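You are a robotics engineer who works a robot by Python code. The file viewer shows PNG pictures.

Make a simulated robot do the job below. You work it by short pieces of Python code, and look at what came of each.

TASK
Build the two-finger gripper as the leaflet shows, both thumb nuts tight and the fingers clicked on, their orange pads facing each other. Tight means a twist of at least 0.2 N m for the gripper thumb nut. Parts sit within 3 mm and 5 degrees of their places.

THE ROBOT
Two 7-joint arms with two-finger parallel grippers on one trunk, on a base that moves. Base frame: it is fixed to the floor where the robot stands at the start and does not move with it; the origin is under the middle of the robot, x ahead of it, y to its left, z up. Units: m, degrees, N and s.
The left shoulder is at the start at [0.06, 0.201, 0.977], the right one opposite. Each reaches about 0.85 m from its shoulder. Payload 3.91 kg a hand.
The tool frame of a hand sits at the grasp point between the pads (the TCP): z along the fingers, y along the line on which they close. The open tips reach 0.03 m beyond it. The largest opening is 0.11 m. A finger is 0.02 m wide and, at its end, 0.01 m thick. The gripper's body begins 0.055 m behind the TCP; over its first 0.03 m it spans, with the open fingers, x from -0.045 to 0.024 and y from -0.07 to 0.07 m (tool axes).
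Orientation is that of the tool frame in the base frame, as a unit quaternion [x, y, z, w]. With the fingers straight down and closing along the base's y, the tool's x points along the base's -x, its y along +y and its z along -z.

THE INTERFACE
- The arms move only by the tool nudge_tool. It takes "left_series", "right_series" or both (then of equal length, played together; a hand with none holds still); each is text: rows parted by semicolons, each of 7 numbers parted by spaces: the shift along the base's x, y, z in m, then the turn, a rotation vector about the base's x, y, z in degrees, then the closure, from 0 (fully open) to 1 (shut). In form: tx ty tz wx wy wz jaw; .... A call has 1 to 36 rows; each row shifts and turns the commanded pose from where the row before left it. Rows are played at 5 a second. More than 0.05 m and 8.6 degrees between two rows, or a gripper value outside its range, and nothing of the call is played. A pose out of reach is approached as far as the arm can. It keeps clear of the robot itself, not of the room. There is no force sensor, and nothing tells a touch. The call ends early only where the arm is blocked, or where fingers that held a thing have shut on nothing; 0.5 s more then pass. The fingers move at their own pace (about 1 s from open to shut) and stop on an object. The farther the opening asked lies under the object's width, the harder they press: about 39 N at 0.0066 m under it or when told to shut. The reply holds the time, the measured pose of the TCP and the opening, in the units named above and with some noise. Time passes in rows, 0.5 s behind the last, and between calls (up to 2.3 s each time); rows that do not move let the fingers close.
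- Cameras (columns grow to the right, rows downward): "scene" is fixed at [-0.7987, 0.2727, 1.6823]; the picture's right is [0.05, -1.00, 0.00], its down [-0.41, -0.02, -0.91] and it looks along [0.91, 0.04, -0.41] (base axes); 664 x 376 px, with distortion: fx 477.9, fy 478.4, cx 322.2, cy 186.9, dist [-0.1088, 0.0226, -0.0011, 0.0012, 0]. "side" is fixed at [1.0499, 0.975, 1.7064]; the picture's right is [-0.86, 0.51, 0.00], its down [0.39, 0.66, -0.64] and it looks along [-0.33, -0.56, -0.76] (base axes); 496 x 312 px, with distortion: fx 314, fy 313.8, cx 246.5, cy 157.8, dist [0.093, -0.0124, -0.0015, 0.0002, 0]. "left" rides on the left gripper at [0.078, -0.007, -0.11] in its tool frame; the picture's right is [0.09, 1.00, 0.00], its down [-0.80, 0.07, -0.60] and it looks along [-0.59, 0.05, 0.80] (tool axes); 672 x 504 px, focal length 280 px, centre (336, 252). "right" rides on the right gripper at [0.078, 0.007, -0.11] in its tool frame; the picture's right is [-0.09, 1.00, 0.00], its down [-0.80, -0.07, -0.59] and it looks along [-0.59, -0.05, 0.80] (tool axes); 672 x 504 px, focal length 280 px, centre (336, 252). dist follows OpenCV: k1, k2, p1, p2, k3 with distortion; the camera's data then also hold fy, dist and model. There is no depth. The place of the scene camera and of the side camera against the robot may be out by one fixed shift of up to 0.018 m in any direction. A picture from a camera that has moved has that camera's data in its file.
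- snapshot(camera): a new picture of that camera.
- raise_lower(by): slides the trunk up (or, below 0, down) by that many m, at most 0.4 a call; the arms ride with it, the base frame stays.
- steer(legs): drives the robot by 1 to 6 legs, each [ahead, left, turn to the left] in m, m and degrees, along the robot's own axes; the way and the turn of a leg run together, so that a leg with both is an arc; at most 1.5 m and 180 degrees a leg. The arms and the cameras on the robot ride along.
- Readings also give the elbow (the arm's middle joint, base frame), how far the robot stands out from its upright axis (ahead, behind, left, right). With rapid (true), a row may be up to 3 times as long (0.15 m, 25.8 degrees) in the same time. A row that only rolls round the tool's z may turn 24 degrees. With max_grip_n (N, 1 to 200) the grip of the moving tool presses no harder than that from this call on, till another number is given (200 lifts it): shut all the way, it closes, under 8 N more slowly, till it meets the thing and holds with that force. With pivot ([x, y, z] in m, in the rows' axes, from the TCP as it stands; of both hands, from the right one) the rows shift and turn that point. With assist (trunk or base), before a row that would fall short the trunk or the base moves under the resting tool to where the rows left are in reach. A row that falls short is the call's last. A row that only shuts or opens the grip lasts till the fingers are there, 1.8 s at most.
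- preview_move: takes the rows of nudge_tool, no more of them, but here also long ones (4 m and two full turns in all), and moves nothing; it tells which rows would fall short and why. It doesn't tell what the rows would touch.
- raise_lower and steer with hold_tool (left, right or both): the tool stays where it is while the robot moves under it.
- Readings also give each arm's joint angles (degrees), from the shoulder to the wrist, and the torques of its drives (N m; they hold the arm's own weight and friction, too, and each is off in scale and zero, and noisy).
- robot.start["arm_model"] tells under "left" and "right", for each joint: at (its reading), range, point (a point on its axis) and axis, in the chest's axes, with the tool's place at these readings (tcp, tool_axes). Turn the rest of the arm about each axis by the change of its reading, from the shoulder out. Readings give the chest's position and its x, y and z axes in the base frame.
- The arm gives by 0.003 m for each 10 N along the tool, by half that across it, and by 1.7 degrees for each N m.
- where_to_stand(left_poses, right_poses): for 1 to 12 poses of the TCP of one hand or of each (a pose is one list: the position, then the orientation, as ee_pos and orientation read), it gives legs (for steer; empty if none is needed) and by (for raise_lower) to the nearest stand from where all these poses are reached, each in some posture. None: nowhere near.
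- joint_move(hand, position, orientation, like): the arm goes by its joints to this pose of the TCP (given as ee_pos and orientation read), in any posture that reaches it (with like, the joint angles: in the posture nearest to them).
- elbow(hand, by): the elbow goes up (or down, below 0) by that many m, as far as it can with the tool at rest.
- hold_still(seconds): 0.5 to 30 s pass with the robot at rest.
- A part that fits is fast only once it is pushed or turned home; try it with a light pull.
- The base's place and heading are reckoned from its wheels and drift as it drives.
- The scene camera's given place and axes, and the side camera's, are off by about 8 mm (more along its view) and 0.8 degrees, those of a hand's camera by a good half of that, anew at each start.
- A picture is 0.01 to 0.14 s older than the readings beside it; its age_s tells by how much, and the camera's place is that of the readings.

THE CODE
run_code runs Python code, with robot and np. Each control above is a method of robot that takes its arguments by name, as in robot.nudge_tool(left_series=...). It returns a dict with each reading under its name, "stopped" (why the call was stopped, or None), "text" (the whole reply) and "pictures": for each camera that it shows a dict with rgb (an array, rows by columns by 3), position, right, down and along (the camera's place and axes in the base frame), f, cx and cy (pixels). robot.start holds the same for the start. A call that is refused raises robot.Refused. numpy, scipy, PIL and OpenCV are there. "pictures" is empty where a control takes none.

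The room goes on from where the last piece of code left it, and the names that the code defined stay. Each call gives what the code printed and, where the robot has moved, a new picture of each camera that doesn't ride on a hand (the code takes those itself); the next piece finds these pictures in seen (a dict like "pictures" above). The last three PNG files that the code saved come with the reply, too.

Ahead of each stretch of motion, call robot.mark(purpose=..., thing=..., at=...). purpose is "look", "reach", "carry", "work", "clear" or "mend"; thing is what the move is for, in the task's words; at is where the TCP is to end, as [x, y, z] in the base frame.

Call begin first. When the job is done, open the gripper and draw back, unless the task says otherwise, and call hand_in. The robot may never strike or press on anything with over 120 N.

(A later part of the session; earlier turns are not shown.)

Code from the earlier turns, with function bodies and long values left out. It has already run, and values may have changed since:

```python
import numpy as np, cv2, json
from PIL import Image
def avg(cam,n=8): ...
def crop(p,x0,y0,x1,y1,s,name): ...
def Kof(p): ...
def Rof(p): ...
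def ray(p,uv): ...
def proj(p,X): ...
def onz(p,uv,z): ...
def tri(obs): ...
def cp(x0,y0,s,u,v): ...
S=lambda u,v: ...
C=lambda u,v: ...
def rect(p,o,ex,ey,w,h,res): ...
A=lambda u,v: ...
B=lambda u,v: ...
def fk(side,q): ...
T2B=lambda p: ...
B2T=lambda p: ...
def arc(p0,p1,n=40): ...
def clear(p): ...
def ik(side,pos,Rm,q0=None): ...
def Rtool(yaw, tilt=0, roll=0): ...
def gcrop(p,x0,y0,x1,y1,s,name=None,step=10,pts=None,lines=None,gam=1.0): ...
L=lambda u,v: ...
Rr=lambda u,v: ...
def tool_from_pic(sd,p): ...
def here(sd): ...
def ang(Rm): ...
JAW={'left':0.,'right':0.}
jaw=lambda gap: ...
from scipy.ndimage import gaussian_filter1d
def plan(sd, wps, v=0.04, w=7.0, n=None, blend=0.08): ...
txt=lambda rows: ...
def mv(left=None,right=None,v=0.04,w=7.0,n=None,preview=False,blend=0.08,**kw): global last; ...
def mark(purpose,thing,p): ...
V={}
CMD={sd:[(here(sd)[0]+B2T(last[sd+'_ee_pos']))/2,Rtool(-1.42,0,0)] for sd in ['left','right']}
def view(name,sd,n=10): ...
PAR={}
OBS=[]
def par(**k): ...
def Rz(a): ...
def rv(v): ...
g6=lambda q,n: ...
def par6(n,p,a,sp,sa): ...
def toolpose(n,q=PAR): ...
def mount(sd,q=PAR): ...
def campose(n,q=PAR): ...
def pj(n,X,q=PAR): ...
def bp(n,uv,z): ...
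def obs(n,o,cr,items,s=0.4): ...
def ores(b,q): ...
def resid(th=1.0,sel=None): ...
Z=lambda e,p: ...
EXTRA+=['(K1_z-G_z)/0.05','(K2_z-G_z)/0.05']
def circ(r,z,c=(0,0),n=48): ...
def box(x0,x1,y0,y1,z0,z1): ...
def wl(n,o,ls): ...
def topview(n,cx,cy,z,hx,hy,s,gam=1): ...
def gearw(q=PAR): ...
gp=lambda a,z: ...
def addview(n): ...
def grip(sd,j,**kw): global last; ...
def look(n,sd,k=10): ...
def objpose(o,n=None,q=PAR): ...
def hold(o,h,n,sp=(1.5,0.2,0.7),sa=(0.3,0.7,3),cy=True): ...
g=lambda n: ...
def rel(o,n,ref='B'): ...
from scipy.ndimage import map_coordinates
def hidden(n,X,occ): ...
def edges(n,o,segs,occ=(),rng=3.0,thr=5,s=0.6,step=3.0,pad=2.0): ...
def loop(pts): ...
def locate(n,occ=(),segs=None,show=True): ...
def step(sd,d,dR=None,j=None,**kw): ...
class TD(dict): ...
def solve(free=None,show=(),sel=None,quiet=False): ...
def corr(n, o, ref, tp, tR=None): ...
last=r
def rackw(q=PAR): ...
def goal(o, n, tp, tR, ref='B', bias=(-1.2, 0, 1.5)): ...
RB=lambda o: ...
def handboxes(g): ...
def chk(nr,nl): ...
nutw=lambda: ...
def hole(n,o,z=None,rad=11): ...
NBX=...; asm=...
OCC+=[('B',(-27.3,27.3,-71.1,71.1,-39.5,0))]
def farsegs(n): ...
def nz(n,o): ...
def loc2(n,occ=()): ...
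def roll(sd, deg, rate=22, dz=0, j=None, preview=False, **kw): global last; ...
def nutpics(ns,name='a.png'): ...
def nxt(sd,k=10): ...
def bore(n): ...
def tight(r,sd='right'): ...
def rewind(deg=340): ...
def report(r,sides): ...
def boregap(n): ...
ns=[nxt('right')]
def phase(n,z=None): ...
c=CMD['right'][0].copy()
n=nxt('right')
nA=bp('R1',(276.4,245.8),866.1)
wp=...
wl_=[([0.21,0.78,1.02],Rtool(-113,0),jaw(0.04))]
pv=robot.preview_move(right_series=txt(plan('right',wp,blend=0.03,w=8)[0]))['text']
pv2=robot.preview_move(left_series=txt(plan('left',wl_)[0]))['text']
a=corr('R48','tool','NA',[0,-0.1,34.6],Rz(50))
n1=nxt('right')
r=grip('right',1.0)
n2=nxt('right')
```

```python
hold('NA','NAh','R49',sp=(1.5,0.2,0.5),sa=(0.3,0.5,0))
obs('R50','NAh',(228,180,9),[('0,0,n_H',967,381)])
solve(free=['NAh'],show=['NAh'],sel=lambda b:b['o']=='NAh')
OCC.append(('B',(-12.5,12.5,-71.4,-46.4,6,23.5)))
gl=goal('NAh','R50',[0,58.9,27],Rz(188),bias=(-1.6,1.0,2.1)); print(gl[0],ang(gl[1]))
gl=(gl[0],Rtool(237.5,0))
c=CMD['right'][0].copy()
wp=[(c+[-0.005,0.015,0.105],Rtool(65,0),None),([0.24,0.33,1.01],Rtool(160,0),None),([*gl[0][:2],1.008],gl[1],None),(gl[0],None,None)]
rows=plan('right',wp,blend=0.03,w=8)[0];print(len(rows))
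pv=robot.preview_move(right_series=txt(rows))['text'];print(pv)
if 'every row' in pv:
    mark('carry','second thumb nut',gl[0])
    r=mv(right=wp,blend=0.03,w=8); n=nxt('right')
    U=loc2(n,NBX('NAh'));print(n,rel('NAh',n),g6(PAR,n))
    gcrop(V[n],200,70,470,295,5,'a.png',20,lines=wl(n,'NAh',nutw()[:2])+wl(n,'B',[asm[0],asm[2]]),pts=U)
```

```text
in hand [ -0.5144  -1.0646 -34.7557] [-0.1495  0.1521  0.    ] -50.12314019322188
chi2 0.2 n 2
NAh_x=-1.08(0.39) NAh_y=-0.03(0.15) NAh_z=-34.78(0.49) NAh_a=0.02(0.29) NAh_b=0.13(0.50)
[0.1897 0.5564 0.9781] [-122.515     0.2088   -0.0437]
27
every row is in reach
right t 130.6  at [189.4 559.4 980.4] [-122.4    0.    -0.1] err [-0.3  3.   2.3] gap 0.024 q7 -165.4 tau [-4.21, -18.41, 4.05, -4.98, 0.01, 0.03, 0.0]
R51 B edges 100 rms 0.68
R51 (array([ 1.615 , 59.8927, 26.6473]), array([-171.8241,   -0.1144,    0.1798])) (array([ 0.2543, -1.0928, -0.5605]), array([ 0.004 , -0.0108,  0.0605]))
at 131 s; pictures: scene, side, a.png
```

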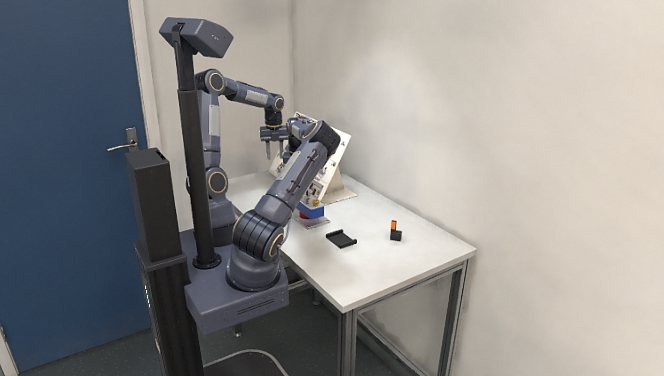

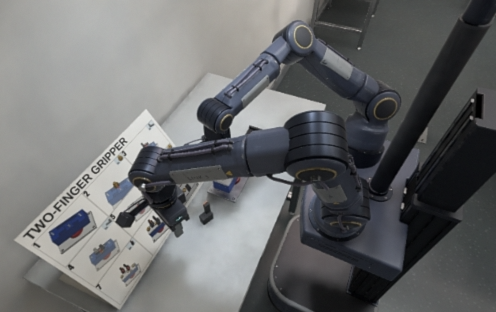

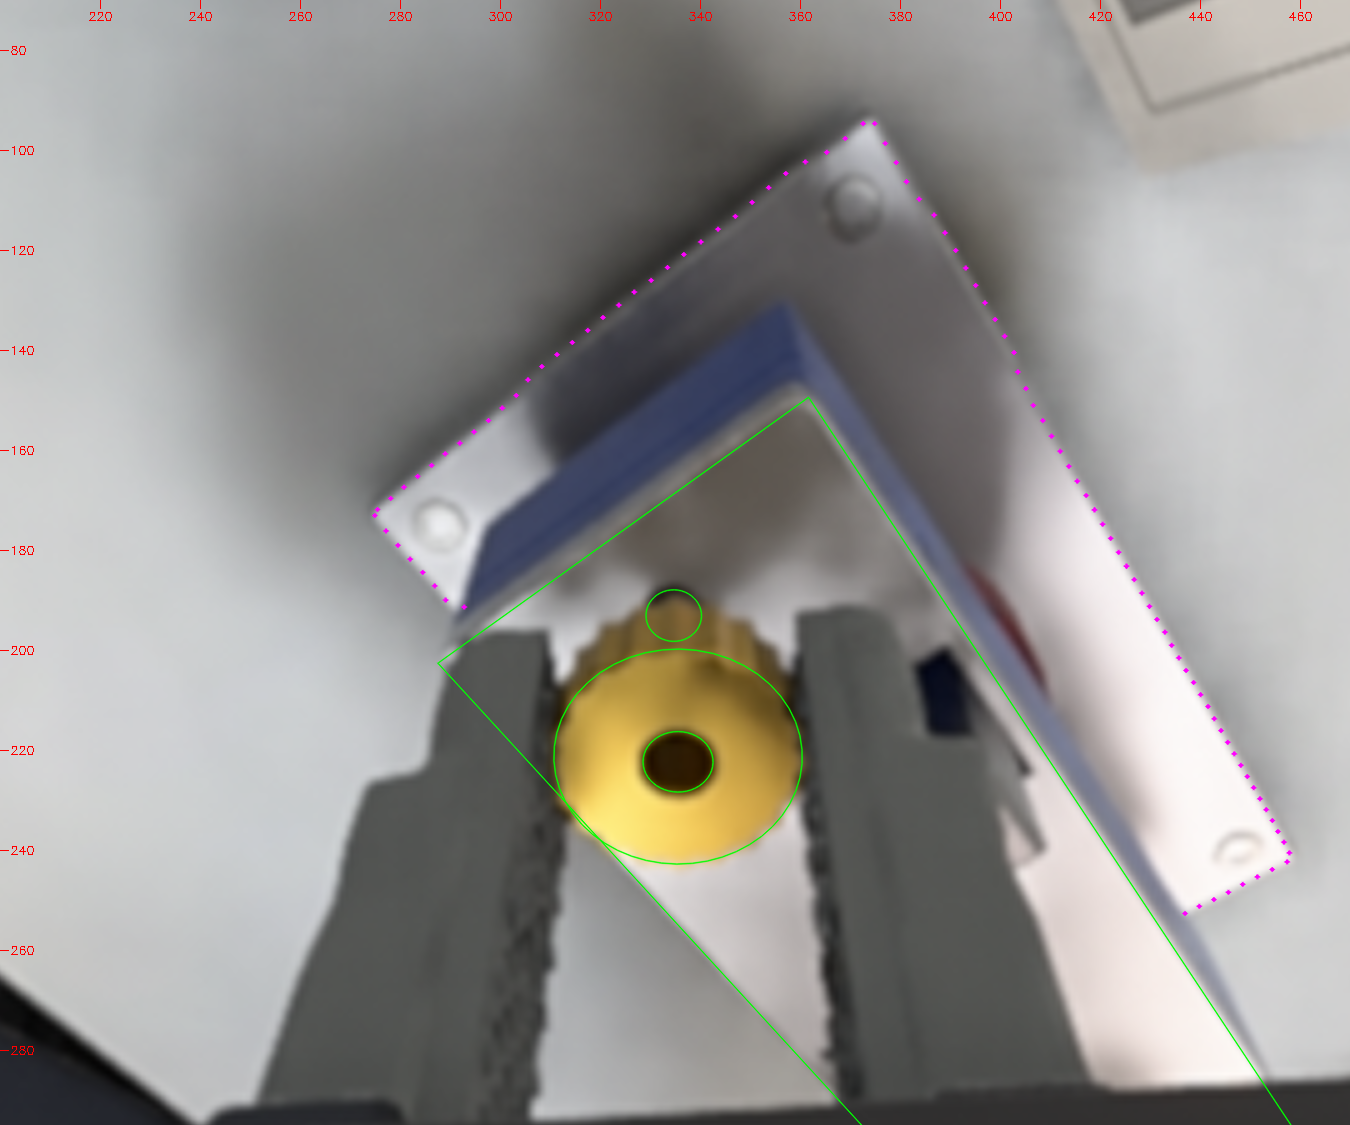

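```python
OBS[-1]['w']=0.25
obs('R51','B',(200,70,5),[('b_kW,b_kL,b_kz',853,208),('-b_kW,b_kL,b_kz',439,524),('b_kW,-b_kL,b_kz',1238,849),('b_W,b_L,-b_H',783,299),('-b_W,b_L,-b_H',486,525),('v_x+c_t1,v_y+c_s1,v_z',948,644),('v_x+c_t0,v_y+c_s1,v_z',911,664),('p_x+k_A,p_y-k_B,p_z-1',1046,851),('b_qW,b_qL,b_qz',873,119),('-b_qW,b_qL,b_qz',373,514)],0.4)
solve(free=['R51'],show=['R51'],sel=lambda b:b['n']=='R51');resid(0.7,sel=lambda b:b['n']=='R51');print(rel('NAh','R51'))
a=corr('R51','NAh','B',[0,58.9,23.5])
r=mv(right=[(a[0],None,None),(a[0]-[0,0,0.006],None,None)],n=5,blend=0)
n=nxt('right');U=loc2(n,NBX('NAh'));print(rel('NAh',n),nz(n,'NAh'))
gcrop(V[n],260,90,470,265,4,'a.png',20,lines=wl(n,'NAh',nutw()[:2]))
```

```text
chi2 114.3 n 120
R51_x=0.31(0.15) R51_y=-0.19(0.18) R51_z=0.37(0.31) R51_a=-0.01(0.06) R51_b=-0.01(0.06) R51_c=0.00(0.06) R51_g=12.00(0.50)
R51 B edges 100 rms 0.81
R51 B v_x+c_t0,v_y+c_s1,v_z [-7.9  5.6]
R51 B p_x+k_A,p_y-k_B,p_z-1 [ 0.7 -0.8]
(array([ 1.6641, 60.7819, 27.5754]), array([-171.8815,   -0.1169,    0.1621]))
right t 132.0  at [188.1 557.3 971. ] [-122.5   -0.2   -0. ] err [0.1 2.8 3. ] gap 0.024 q7 -164.8 tau [-3.38, -17.53, 3.24, -4.16, -0.16, 0.47, -0.01]
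R52 B edges 100 rms 0.67
(array([ 0.0588, 57.8986, 17.1382]), array([-171.8604,   -0.1557,    0.2943])) 17.77624900802266
at 132 s; pictures: scene, side, a.png
```

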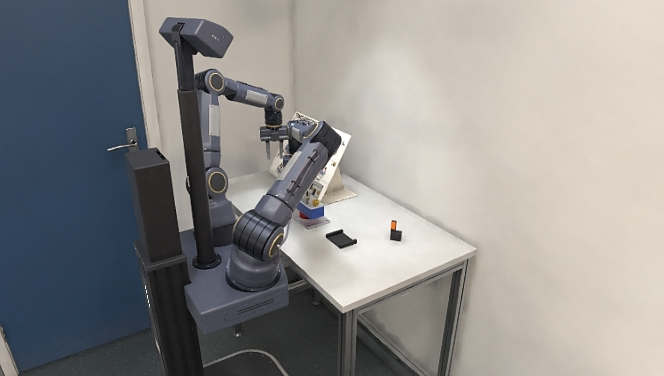

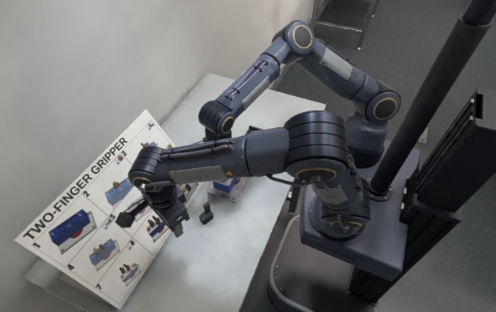

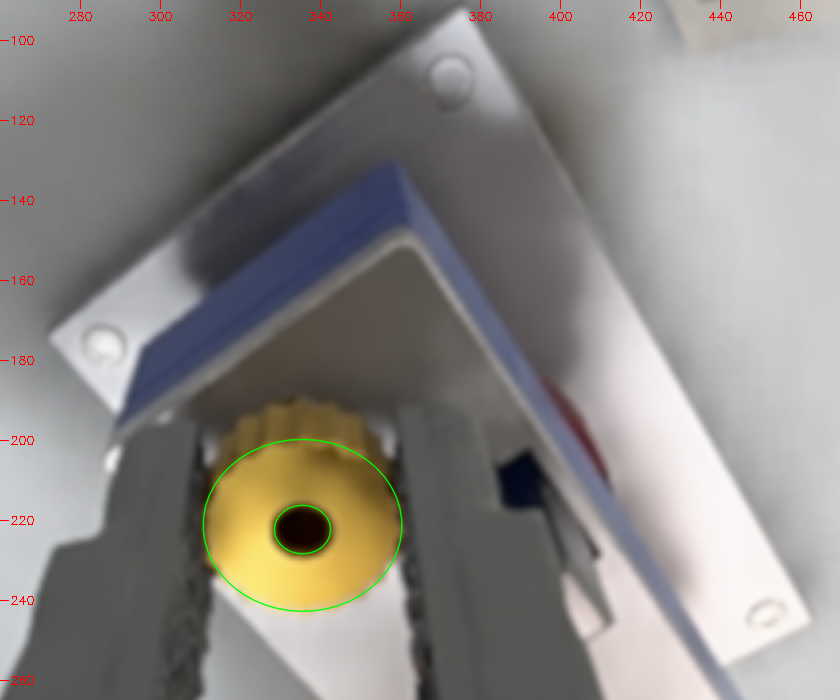

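```python
mark('work','second thumb nut',[0.1885,0.5582,0.96])
r=step('right',[0.6,1.4,-9.0],n=4)
n=nxt('right');U=loc2(n,NBX('NAh'));print(rel('NAh',n),nz(n,'NAh'));bore(n)
print(roll('right',360,dz=0.3,preview=True))
nutpics(['R32',n])
```

```text
right t 133.1  at [188.3 557.8 963.9] [-122.5    0.1   -0.1] err [-0.3  1.9  4.9] gap 0.024 q7 -164.7 tau [-3.42, -14.3, 2.09, -3.94, -0.45, -0.08, 0.04]
R53 B edges 100 rms 0.7
(array([ 0.0849, 58.5231, 10.1439]), array([-171.843 ,   -0.0384,    0.1678])) 10.682206009311244
R53 B [53, 54, 54, 54, 54, 56, 60, 59, 36, 8, 6, 12, 10, 4, 1, 0, 0, 0, 0, 2, 15, 53, 92, 102, 98, 97, 96, 97, 97, 97, 96, 96, 98, 110]
    R [156, 158, 158, 160, 160, 162, 164, 152, 107, 55, 34, 33, 33, 30, 30, 32, 34, 35, 39, 56, 89, 154, 218, 242, 245, 244, 244, 244, 244, 244, 244, 243, 242, 238]
every row is in reach
at 133 s; pictures: scene, side, a.png
```

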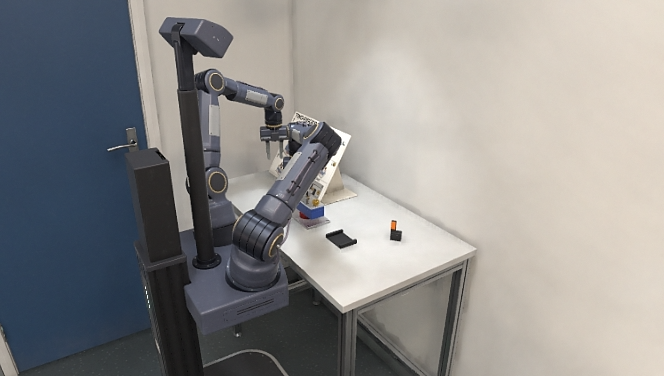

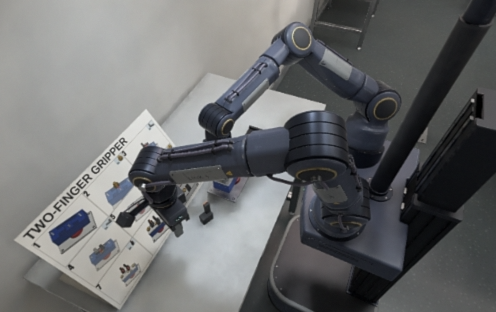

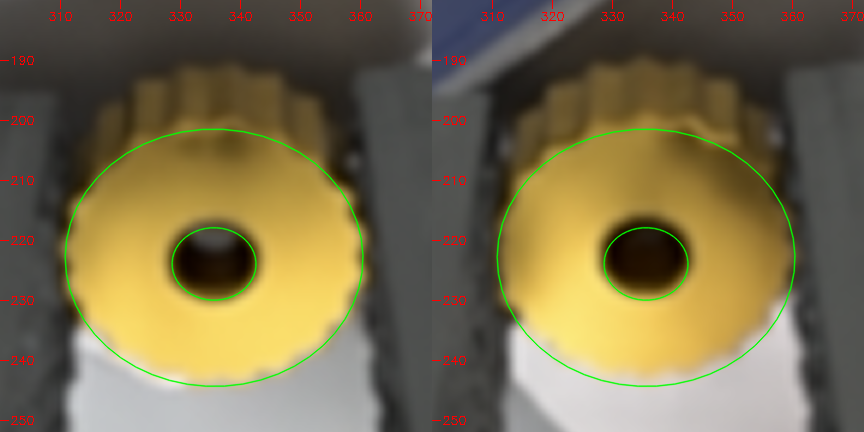

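```python
r=roll('right',360,dz=-0.3,max_grip_n=20);n=nxt('right');tight(r);bore(n)
try: print('bore',boregap(n))
except Exception as e: print(e)
nutpics(['R34',n])
```

```text
right t 137.1  at [188.4 557.9 963.4] [-122.1    0.    -0.1] err [-0.2  1.9  4.7] gap 0.0241 q7 157.6 tau [-1.34, -15.26, -3.34, -4.96, -0.71, -0.64, 0.04]
  cmd ang [-122.5   -0.     0. ]
  >> lag 0.36 tau7 0.04
R54 B [58, 58, 59, 60, 60, 61, 66, 67, 55, 46, 54, 64, 66, 57, 33, 9, 2, 0, 0, 4, 15, 31, 58, 75, 76, 74, 74, 74, 74, 75, 76, 77, 80, 89]
    R [168, 169, 170, 172, 174, 174, 175, 163, 124, 84, 70, 69, 68, 60, 40, 21, 18, 20, 25, 47, 75, 113, 162, 196, 207, 208, 208, 209, 210, 212, 213, 214, 216, 214]
bore 6.84
at 137 s; pictures: scene, side, a.png
```

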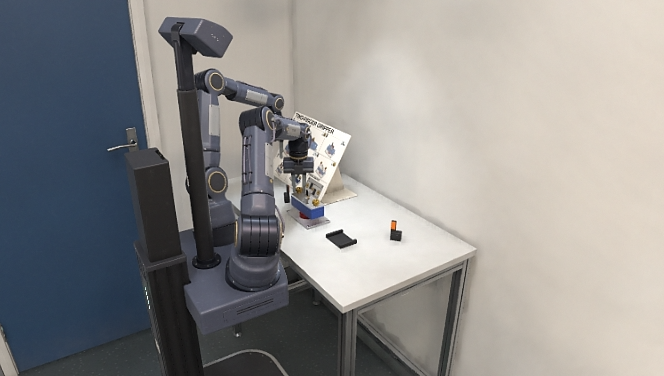

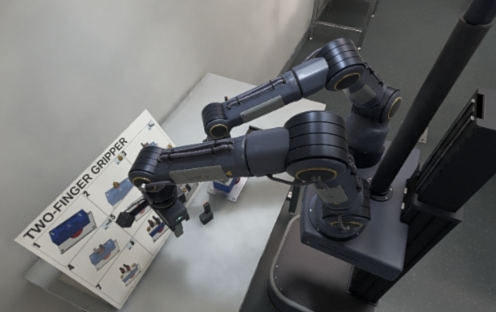

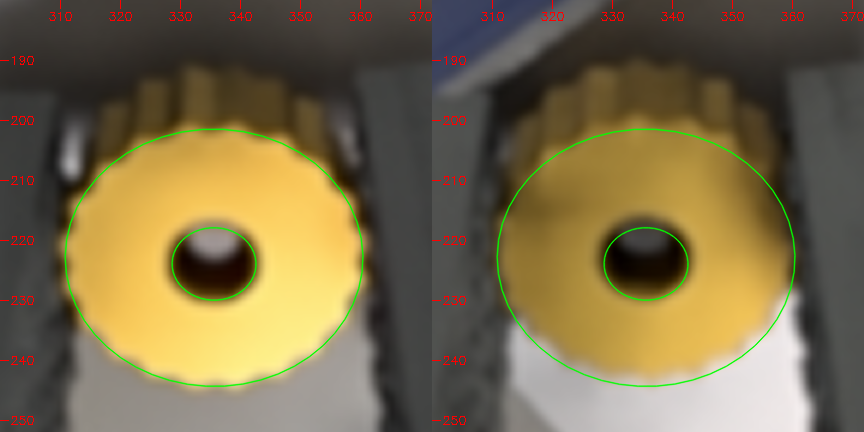

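```python
def armgap(r):
    S_=[]
    for sd in('left','right'):
        p,_,pts=fk(sd,r[sd+'_joint angles']); ch_=[pts[1],pts[3],pts[5],p]
        S_.append(np.concatenate([np.linspace(a,b,20) for a,b in zip(ch_[:-1],ch_[1:])]))
    return np.linalg.norm(S_[0][:,None]-S_[1][None],axis=2).min()
print('arm axes apart',armgap(last))
ns=[]
if armgap(last)>0.17:
    r=step('right',[0.2,0.3,1.0],j=jaw(0.032),n=2); assert r['right_finger_gap']>0.029
    roll('right',-355,rate=23.5); grip('right',1.0)
    for i in range(2):
        if i: rewind(355)
        ns.append(nxt('right'));print(phase(ns[-1]))
        r=roll('right',355,dz=-1.0); ns.append(nxt('right'));print('bore',boregap(ns[-1]),phase(ns[-1]))
        if tight(r): break
    nutpics(ns)
```

```text
arm axes apart 0.22388631013913896
right t 138.3  at [189.4 557.3 962.5] [-122.2    0.1   -0.3] err [0.7 1.1 2.8] gap 0.0322 q7 157.6 tau [-3.18, -16.84, -1.8, -6.13, 0.04, 0.04, 0.03]
right t 142.2  at [189.  557.2 962.4] [-127.1   -0.1   -0.1] err [0.2 1.  2.7] gap 0.0322 q7 -159.7 tau [-3.66, -18.12, 4.15, -4.53, -0.03, -0.07, -0.07]
  cmd ang [-127.5   -0.     0. ]
right t 143.1  at [189.  558.6 962.7] [-127.3   -0.    -0.3] err [0.2 2.3 3. ] gap 0.0243 q7 -159.7 tau [-3.12, -18.17, 3.13, -4.94, -0.41, 0.56, -0.01]
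(1.0, 307)
right t 147.1  at [188.7 558.5 962. ] [-122.4   -0.2   -0.2] err [-0.1  2.2  3.3] gap 0.0242 q7 157.5 tau [-1.96, -18.12, -3.71, -6.0, -0.49, -0.31, 0.04]
  cmd ang [-122.5   -0.     0. ]
bore 6.01 (5.1, 446)
  >> lag 0.07 tau7 0.04
right t 148.1  at [189.7 558.2 960.1] [-122.5   -0.1   -0.4] err [0.9 1.9 1.4] gap 0.0323 q7 157.6 tau [-2.9, -17.51, -1.76, -5.72, 0.01, 0.0, -0.06]
right t 151.9  at [189.5 557.7 960.9] [-127.4    0.2    0.1] err [0.7 1.4 2.2] gap 0.0323 q7 -159.7 tau [-4.33, -17.61, 3.96, -4.77, 0.09, 0.01, 0.04]
  cmd ang [-127.5   -0.     0. ]
right t 153.1  at [188.2 558.4 960.9] [-127.2    0.4   -0.1] err [-0.6  2.2  2.2] gap 0.0245 q7 -159.9 tau [-2.93, -17.27, 2.93, -5.25, -0.61, -0.05, -0.03]
(4.4, 368)
right t 157.1  at [188.  558.4 960.2] [-122.4    0.3   -0.3] err [-0.8  2.1  2.5] gap 0.0245 q7 157.5 tau [-1.94, -16.55, -3.17, -6.25, -0.39, -0.5, 0.03]
  cmd ang [-122.5   -0.     0. ]
bore 4.93 (7.1, 494)
  >> lag 0.06 tau7 0.03
at 157 s; pictures: scene, side, a.png
```

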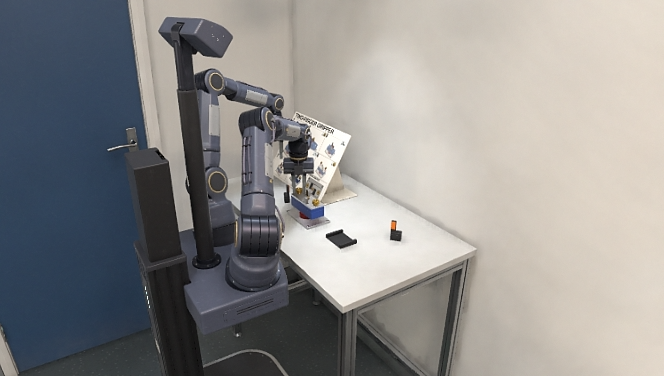

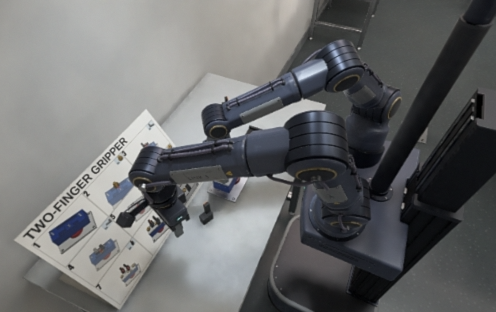

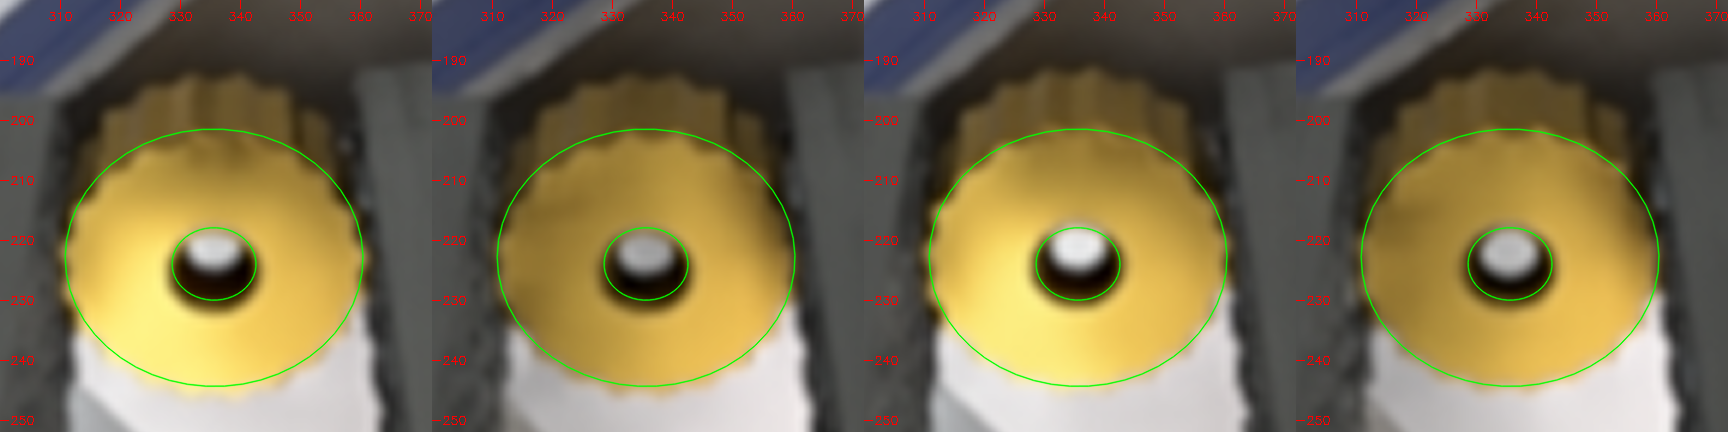

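```python
rewind(361)
r=roll('right',275,dz=-0.7);n=nxt('right');print('bore',boregap(n),phase(n));t=tight(r)
done=275;ns=[n]
while done<372:
    d=min(10 if t else 18,372-done)
    r=roll('right',d,rate=6,max_grip_n=200);done+=d;n=nxt('right');print('done',done,phase(n));t=tight(r)
    if r['stopped'] or r['right_joint torques'][6]>0.38: break
print('bore',boregap(n));nutpics(ns+[n,'R46'])
```

```text
right t 158.5  at [188.6 557.1 960. ] [-122.3    0.3   -0.2] err [-0.2  0.8  2.3] gap 0.0315 q7 157.3 tau [-2.76, -17.76, -1.97, -5.6, -0.01, 0.06, -0.04]
right t 162.4  at [189.7 558.  959.3] [-121.4    0.2   -0.1] err [1.  1.7 1.6] gap 0.0315 q7 -165.3 tau [-4.3, -17.54, 4.16, -4.76, 0.09, 0.01, 0.04]
  cmd ang [-121.5   -0.     0. ]
right t 163.4  at [187.8 557.1 959. ] [-121.3    0.1   -0. ] err [-1.   0.8  1.4] gap 0.0243 q7 -165.2 tau [-3.57, -17.17, 3.5, -4.4, -0.27, -0.29, 0.01]
right t 166.6  at [189.2 558.4 959.5] [-36.3  -0.1   0.1] err [0.4 2.1 2.5] gap 0.0243 q7 82.8 tau [-2.25, -16.28, -1.21, -6.65, -0.35, -0.46, -0.04]
  cmd ang [-36.5  -0.    0. ]
bore 4.06 (1.9, 280)
  >> lag 0.18 tau7 -0.04
right t 167.7  at [188.1 558.2 959. ] [-54.3  -0.1   0.2] err [-0.7  2.   2. ] gap 0.0238 q7 98.6 tau [-2.97, -16.37, -0.97, -6.25, 0.0, -0.5, 0.04]
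  cmd ang [-54.5  -0.    0. ]
done 293 (1.7, 284)
  >> lag 0.21 tau7 0.04
right t 168.9  at [188.1 558.2 958.5] [-72.4  -0.2   0.1] err [-0.7  1.9  1.5] gap 0.0238 q7 114.4 tau [-2.05, -16.84, -2.3, -6.13, -0.41, -0.77, 0.05]
  cmd ang [-72.5  -0.    0. ]
done 311 (0.8, 438)
  >> lag 0.08 tau7 0.05
right t 170.1  at [188.5 557.6 958.6] [-90.4   0.    0.1] err [-0.3  1.4  1.6] gap 0.0238 q7 130.2 tau [-2.63, -16.37, -2.03, -5.95, -0.16, -0.58, 0.06]
  cmd ang [-90.5  -0.    0. ]
done 329 (0.9, 572)
  >> lag 0.1 tau7 0.06
right t 171.3  at [187.9 558.5 959. ] [-108.5    0.1    0. ] err [-0.9  2.2  2.1] gap 0.0238 q7 146.0 tau [-1.63, -17.52, -3.33, -6.78, -0.5, -0.58, 0.04]
  cmd ang [-108.5   -0.     0. ]
done 347 (1.1, 564)
  >> lag -0.04 tau7 0.04
right t 172.5  at [188.1 557.7 958.6] [-125.9    0.1   -0.1] err [-0.7  1.4  1.6] gap 0.0238 q7 161.4 tau [-1.37, -16.37, -3.65, -6.21, -0.44, -0.51, 0.08]
  cmd ang [-126.5   -0.     0. ]
done 365 (1.4, 501)
  >> lag 0.56 tau7 0.08
right t 173.2  at [188.3 557.6 959. ] [-132.9    0.1   -0.1] err [-0.5  1.3  2. ] gap 0.0238 q7 167.5 tau [-1.46, -16.85, -3.35, -5.8, -0.3, -0.68, 0.1]
  cmd ang [-133.5   -0.     0. ]
done 372 (12.1, 447)
  >> lag 0.63 tau7 0.1
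bore 3.6
at 173 s; pictures: scene, side, a.png
```

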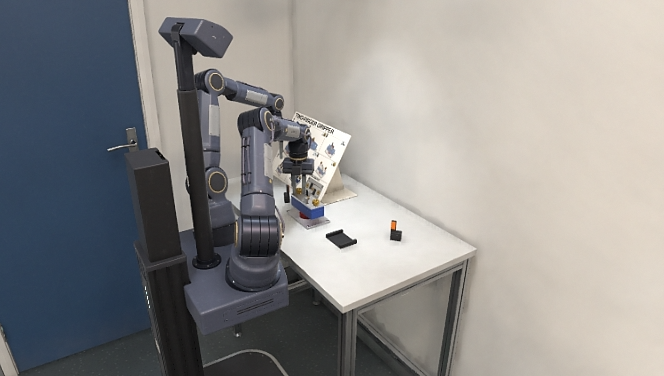

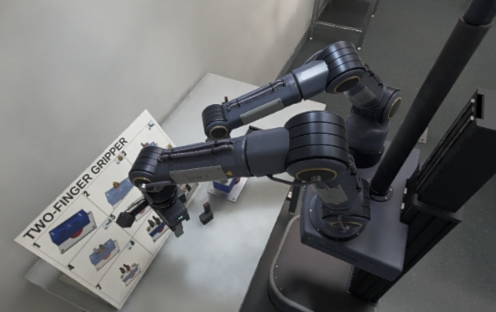

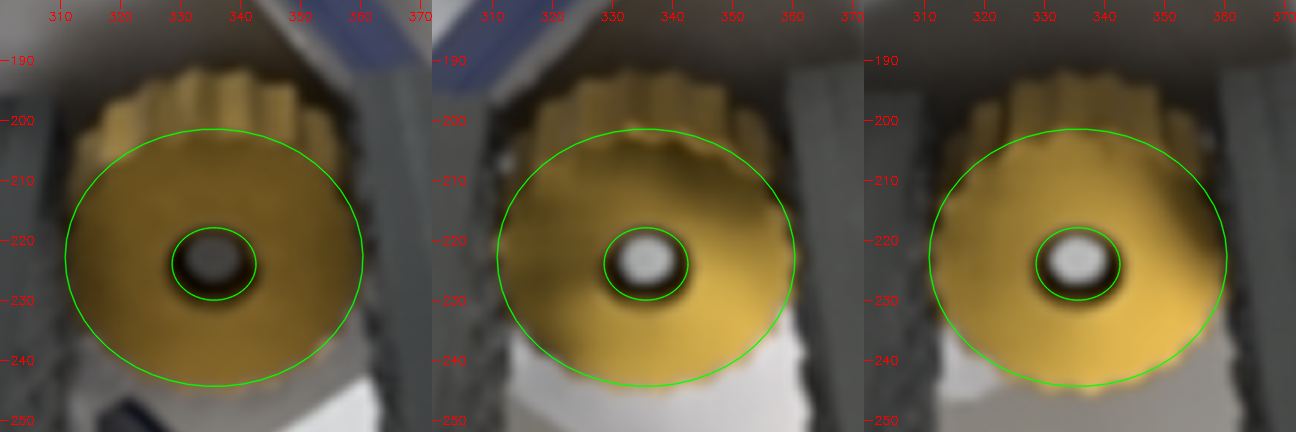

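```python
rewind(90);n=nxt('right');print(phase(n))
done=0
while done<85:
    d=10
    r=roll('right',d,rate=5);done+=d;n=nxt('right');print('done',done,phase(n));t=tight(r)
    if r['stopped'] or r['right_joint torques'][6]>0.40: break
print('bore',boregap(n),boregap('R46'));nutpics([n,'R46'])
```

```text
right t 174.0  at [190.1 557.  956.9] [-133.4    0.2   -0.1] err [ 1.3  0.8 -0.1] gap 0.0321 q7 167.9 tau [-3.24, -17.56, -2.08, -5.59, 0.05, 0.04, 0.04]
right t 175.4  at [189.6 558.5 957.7] [-43.1   0.1  -0.1] err [0.8 2.3 0.7] gap 0.0321 q7 89.1 tau [-3.47, -17.93, -0.49, -5.94, 0.15, -0.08, 0.03]
  cmd ang [-43.5  -0.    0. ]
right t 176.1  at [189.6 558.  958. ] [-43.1   0.1  -0.4] err [0.8 1.7 1. ] gap 0.0247 q7 89.0 tau [-3.29, -17.77, -0.13, -6.6, 0.11, -0.47, 0.01]
(12.5, 287)
right t 176.9  at [189.9 558.1 958.2] [-53.   -0.1  -0.4] err [1.1 1.8 1.2] gap 0.0247 q7 97.6 tau [-3.01, -17.03, -0.75, -6.13, 0.21, -0.58, 0.28]
  cmd ang [-53.5  -0.    0. ]
done 10 (3.0, 308)
  >> lag 0.49 tau7 0.28
right t 177.6  at [188.8 557.3 958.7] [-63.1  -0.1  -0.3] err [-0.   1.1  1.7] gap 0.0243 q7 106.4 tau [-3.81, -16.28, -0.3, -7.02, 0.52, -0.83, 0.16]
  cmd ang [-63.5  -0.    0. ]
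done 20 (17.6, 360)
  >> lag 0.43 tau7 0.16
right t 178.3  at [187.9 557.7 959. ] [-72.9  -0.   -0.1] err [-0.8  1.4  2. ] gap 0.0239 q7 115.0 tau [-2.35, -18.09, -1.13, -6.47, 0.08, -0.47, 0.31]
  cmd ang [-73.5  -0.    0. ]
done 30 (16.1, 493)
  >> lag 0.59 tau7 0.31
right t 179.0  at [188.4 557.2 958.5] [-82.5   0.1  -0.2] err [-0.4  1.   1.5] gap 0.024 q7 123.4 tau [-2.79, -17.51, -1.85, -6.89, 0.2, -0.45, 0.52]
  cmd ang [-83.5  -0.    0. ]
done 40 (8.3, 565)
  >> lag 1.03 tau7 0.52
bore 4.15 3.92
at 179 s; pictures: scene, side, a.png
```

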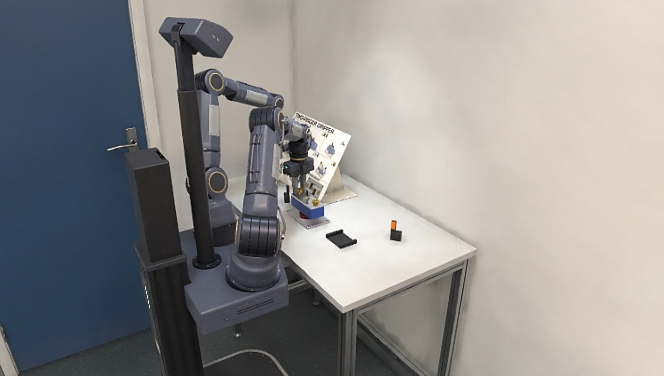

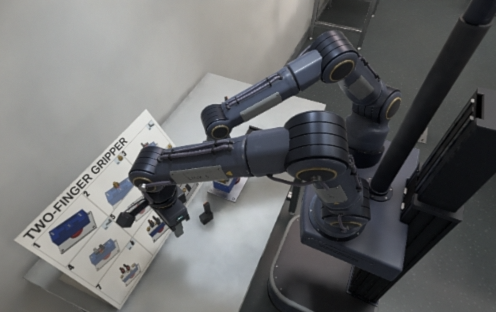

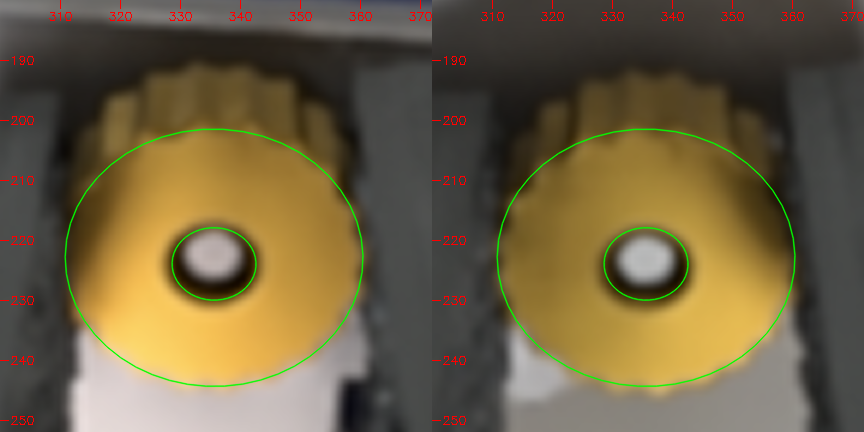

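```python
par6('F2',[198,668,848.7],[0,0,65],20,[0,0,10]);par6('F1',[352,192,848.7],[0,0,-58],20,[0,0,10])
par(f_x0=(-27.5,3),f_x1=(8.2,3),f_x2=(-11.5,3),f_w=(10.2,2),f_h=(30,8),f_H=(75,10),f_y0=(-7,3),f_y1=(3,3))
EXTRA+=['(F1_z-G_z)/0.05','(F2_z-G_z)/0.05','(f_x1-f_w+2)/0.3','((f_x0+f_x2)/2+19.5)/0.3']
def fp(s):
    a,b,c=s.split(); return f"f_{a},{ {'+':'f_w','-':'-f_w'}.get(b,'f_'+b)},{'0' if c=='0' else 'f_'+c}"
def fobs(n,o,cr,it,s=0.4): obs(n,o,cr,[(fp(a),u,v) for a,u,v in it],s)
fobs('L2','F2',(250,170,7),[('x0 + 0',364,47),('x1 + 0',578,157),('x1 + h',579,243),('x0 + h',342,129),('x1 - h',510,364),('x2 y1 h',417,243),('x0 y1 h',311,192),('x2 y1 H',391,398)])
fobs('L23','F2',(200,150,5),[('x1 + 0',755,405),('x1 - 0',840,411),('x1 + h',762,475),('x1 - h',853,482),('x0 + h',749,601),('x2 y1 h',789,552),('x2 y0 h',832,556),('x2 y1 H',803,675),('x2 y0 H',843,678),('x0 y1 H',791,730),('x0 y0 H',834,732)])
fobs('R1','F1',(255,170,8),[('x0 - 0',997,537),('x1 - 0',857,638),('x0 + 0',1057,595),('x1 - h',865,721),('x1 + h',935,787),('x0 + h',1082,688),('x0 y1 H',1085,803),('x2 y1 H',1012,850)])
isF=lambda b:b['o'][0]=='F'
solve(free=['F1','F2','f','L23'],show=['F1','F2','f','L23'],sel=isF);resid(0.7,isF)
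def finw(q=PAR): return box(q['f_x0'],q['f_x1'],-q['f_w'],q['f_w'],0,q['f_h'])+box(q['f_x0'],q['f_x2'],q['f_y0'],q['f_y1'],q['f_h'],q['f_H'])
# leaflet's top view, rectified by the base plate's screws and the nuts
src=np.array([(390+u/11,215+v/11) for u,v in [(146,180),(1210,236),(243,503),(1146,543),(701,524),(146,283),(152,722)]],np.float32)
dst=np.array([(71,41),(-71,41),(58.9,0),(-58.9,0),(0,0),(71.3,27.7),(71.3,-27.7)],np.float32)
H=cv2.findHomography(src,dst*8+[640,360])[0]; im=cv2.warpPerspective(V['R5']['rgb'],H,(1280,720),flags=cv2.INTER_CUBIC); im=np.ascontiguousarray((255*(im/255.)**0.6).astype(np.uint8))
for s in(1,-1):
    for l in (finw()[0],finw()[7]):
        q=np.c_[-(l[:,1]+24.1),-(l[:,0]+19.5)]*s*8+[640,360]; cv2.polylines(im,[q.round().astype(np.int32)],False,(0,255,0),1)
Image.fromarray(im).save('a.png')
```

```text
chi2 33.7 n 58
F1_x=362.20(0.42) F1_y=188.59(0.31) F1_z=848.72(0.05) F1_c=-52.85(0.85)
F2_x=197.14(0.25) F2_y=673.69(0.26) F2_z=848.72(0.05) F2_c=66.44(0.46)
f_x0=-27.38(0.27) f_x1=8.41(0.25) f_x2=-11.70(0.27) f_w=10.37(0.15) f_h=29.38(0.43) f_H=71.13(0.40) f_y0=-8.31(0.39) f_y1=0.63(0.25)
L23_x=-0.64(0.31) L23_y=-0.21(0.37) L23_z=0.19(0.43) L23_a=-0.01(0.06) L23_b=0.04(0.07) L23_c=-0.03(0.07) L23_g=19.65(0.50)
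L23 F2 f_x0,f_w,f_h [-1.6 -0.2]
at 179 s; pictures: a.png
```

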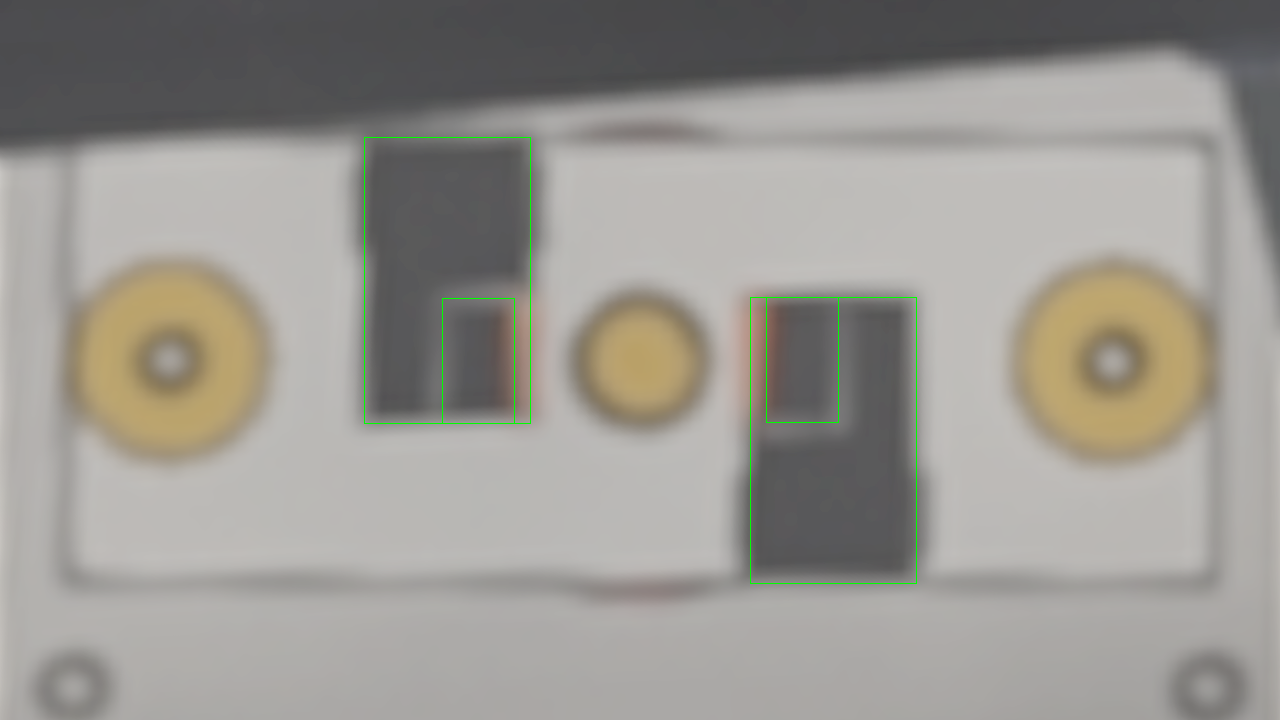

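```python
c=CMD['right'][0].copy();OCC.append(('B',(-12.5,12.5,46.4,71.4,6,23.5)))
mark('clear','second thumb nut',c+[0,0,0.05])
r=grip('right',jaw(0.033)); assert r['right_finger_gap']>0.029
n=nxt('right');print(phase(n))
gr_=goal('tool',n,[1.5,0,95],Rz(0),'F1',bias=(-0.5,1.2,2)); gl=goal('tool','L23',[1.5,0,95],Rz(180),'F2',bias=(-1,-0.4,1.6))
gr_=(gr_[0],Rtool(PAR['F1_c']));gl=(gl[0],Rtool(PAR['F2_c']-180))
wp=[(c+[0,0,0.055],None,jaw(0.036)),([*gr_[0][:2],0.995],gr_[1],jaw(0.044)),(gr_[0],None,None)]
wl_=[([gl[0][0]+0.004,0.76,1.015],None,jaw(0.044)),([*gl[0][:2],0.99],gl[1],None),(gl[0],None,None)]
pr=plan('right',wp,blend=0.05);pl=plan('left',wl_,v=0.03);k=len(pr[0])-len(pl[0]);print(len(pr[0]),k)
a=dict(right_series=txt(pr[0]),left_series=txt([[0,0,0,0,0,0,JAW['left']]]*k+pl[0]))
pv=robot.preview_move(**a)['text'];print(pv)
if 'every row' in pv and k>=4:
    mark('reach','fingers',gr_[0])
    r=last=robot.nudge_tool(**a)
    for sd,x in(('right',pr),('left',pl)): CMD[sd]=[x[1][0],x[1][1]];JAW[sd]=x[1][2]
    report(r,['left','right']);nr=nxt('right');nl=nxt('left');print(nr,nl)
    Image.fromarray(np.hstack([gcrop(V[nr],300,115,375,215,9,gam=0.6,lines=L_) for L_ in(None,wl(nr,'F1',finw()))])).save('a.png')
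    Image.fromarray(np.hstack([gcrop(V[nl],310,155,385,285,8,gam=0.6,lines=L_) for L_ in(None,wl(nl,'F2',finw()))])).save('b.png')
```

```text
right t 179.7  at [188.8 557.7 958.2] [-83.5   0.2  -0.3] err [0.1 1.5 1.2] gap 0.0327 q7 124.3 tau [-3.39, -17.42, -1.12, -5.8, 0.1, 0.05, 0.03]
(8.6, 537)
15 8
every row is in reach
left t 183.0  at [196.7 675.6 943. ] [-113.5    0.1    0.1] err [-2.   0.1  0.9] gap 0.0441 q7 -107.7 tau [-3.49, -13.21, 1.38, -5.18, 0.08, 0.03, -0.25]
right t 183.0  at [363.3 186.5 941.9] [-52.7   0.1  -0.2] err [-0.3  0.3  0.2] gap 0.0429 q7 55.3 tau [-5.44, -16.57, 0.08, -6.1, 0.07, -0.06, 0.03]
R72 L24
at 183 s; pictures: scene, side, a.png, b.png
```

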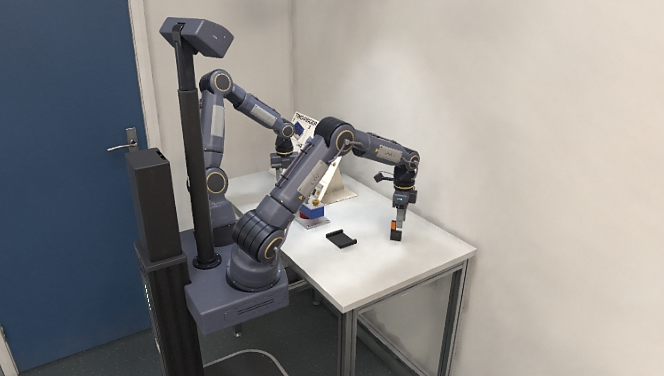

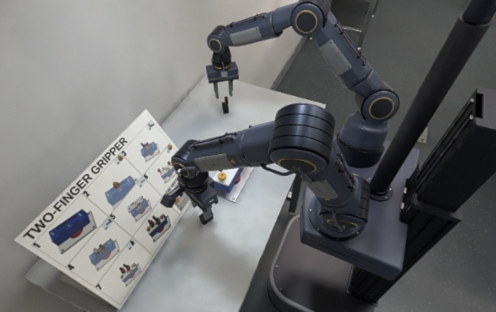

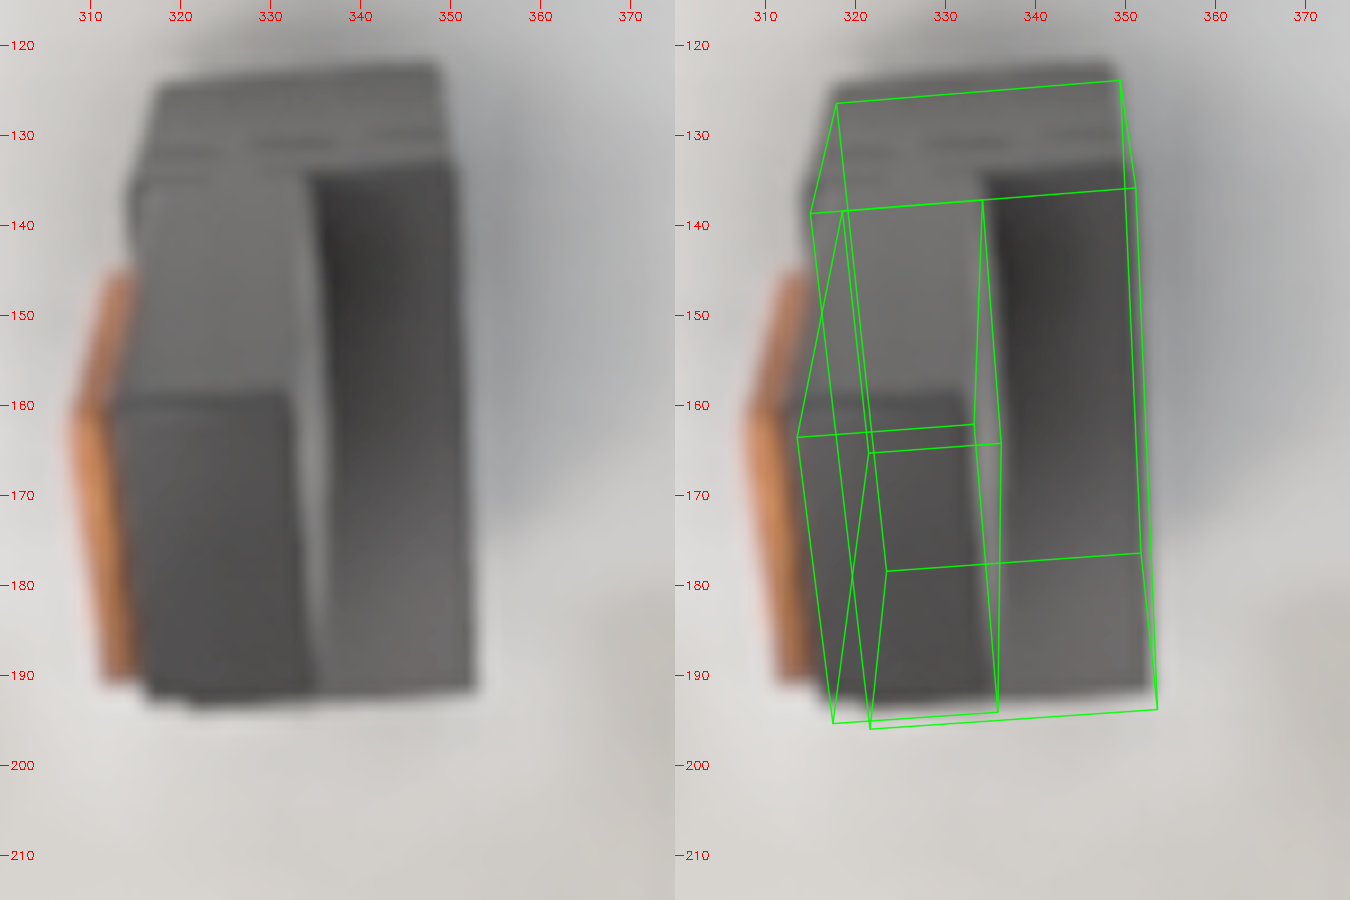

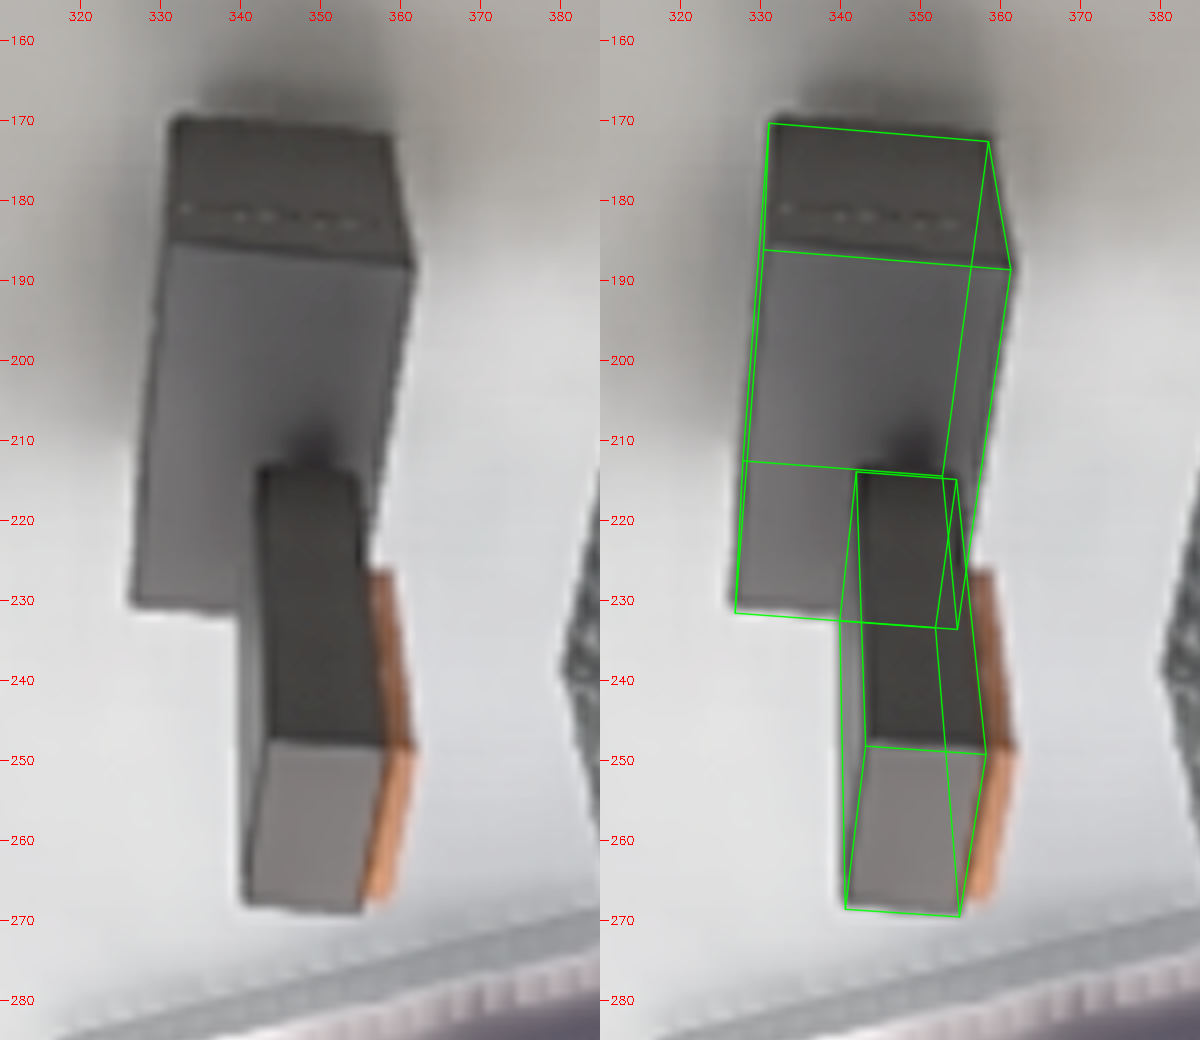

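```python
fobs('R72','F1',(300,115,9),[('x0 - 0',157,83),('x0 + 0',441,60),('x0 - h',130,182),('x0 + h',459,160),('x1 + h',479,693),('x0 y1 h',307,172),('x0 y1 H',289,388),('x2 y0 H',142,708),('x0 y0 H',105,399)])
fobs('L24','F2',(310,155,8),[('x1 + 0',169,116),('x1 - 0',391,133),('x1 + h',164,242),('x1 - h',417,266),('x0 + h',129,609),('x2 y1 h',256,463),('x2 y0 h',359,470),('x2 y1 H',266,739),('x2 y0 H',388,747),('x0 y1 H',241,908),('x0 y0 H',363,916)])
solve(free=['F1','F2','f','L23','L24','R72'],show=['F1','F2','f','L24','R72'],sel=isF);resid(0.8,isF)
print(rel('tool','L24','F2'),rel('tool','R72','F1'))
a=corr('L24','tool','F2',[1.0,0,42],Rz(180)); b=corr('R72','tool','F1',[1.8,0,41.5],Rz(0))
r=mv(left=[(*a,jaw(0.034))],right=[(*b,jaw(0.034))],n=5);nr=nxt('right');nl=nxt('left')
print(rel('tool',nl,'F2'),rel('tool',nr,'F1'))
Image.fromarray(np.hstack([gcrop(V[nr],290,130,375,250,7.5,gam=0.6,lines=L_) for L_ in(None,wl(nr,'F1',finw()))])).save('a.png')
Image.fromarray(np.hstack([gcrop(V[nl],310,180,385,305,8,gam=0.6,lines=L_) for L_ in(None,wl(nl,'F2',finw()))])).save('b.png')
```

```text
chi2 63.1 n 98
F1_x=361.95(0.33) F1_y=188.68(0.27) F1_z=848.72(0.05) F1_c=-53.12(0.32)
F2_x=197.26(0.20) F2_y=673.65(0.24) F2_z=848.72(0.05) F2_c=65.94(0.27)
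f_x0=-27.66(0.24) f_x1=8.50(0.23) f_x2=-11.44(0.24) f_w=10.45(0.08) f_h=29.25(0.30) f_H=71.10(0.28) f_y0=-8.73(0.14) f_y1=0.58(0.13)
L24_x=-0.04(0.22) L24_y=-0.43(0.26) L24_z=-0.03(0.40) L24_a=-0.02(0.07) L24_b=0.01(0.07) L24_c=0.01(0.07) L24_g=22.05(0.50)
R72_x=0.77(0.28) R72_y=-0.77(0.26) R72_z=0.22(0.43) R72_a=0.00(0.07) R72_b=0.03(0.07) R72_c=0.00(0.07) R72_g=21.45(0.50)
L23 F2 f_x0,f_w,f_h [-2.  -0.2]
L23 F2 f_x2,f_y0,f_H [0.8 0. ]
(array([ 1.1614,  1.1518, 94.2672]), array([-179.4239,    0.0069,   -0.0433])) (array([ 3.6573, -0.101 , 93.4178]), array([ 0.3937, -0.0715, -0.1543]))
left t 184.4  at [198.  674.6 891.2] [-114.1    0.3   -0.1] err [-1.8 -0.3  1.4] gap 0.0341 q7 -106.3 tau [-3.75, -13.88, 1.26, -4.19, -0.06, 0.02, -0.15]
right t 184.4  at [363.7 189.4 890.5] [-53.1  -0.2  -0.1] err [1.1 1.6 0.7] gap 0.0353 q7 54.7 tau [-5.31, -17.76, -0.25, -5.73, 0.02, 0.0, 0.03]
(array([ 1.1139, -0.2677, 42.5215]), array([179.9762,   0.2501,   0.115 ])) (array([ 0.488 ,  1.8157, 41.7739]), array([-0.0132,  0.1596, -0.0593]))
at 184 s; pictures: scene, side, a.png, b.png
```

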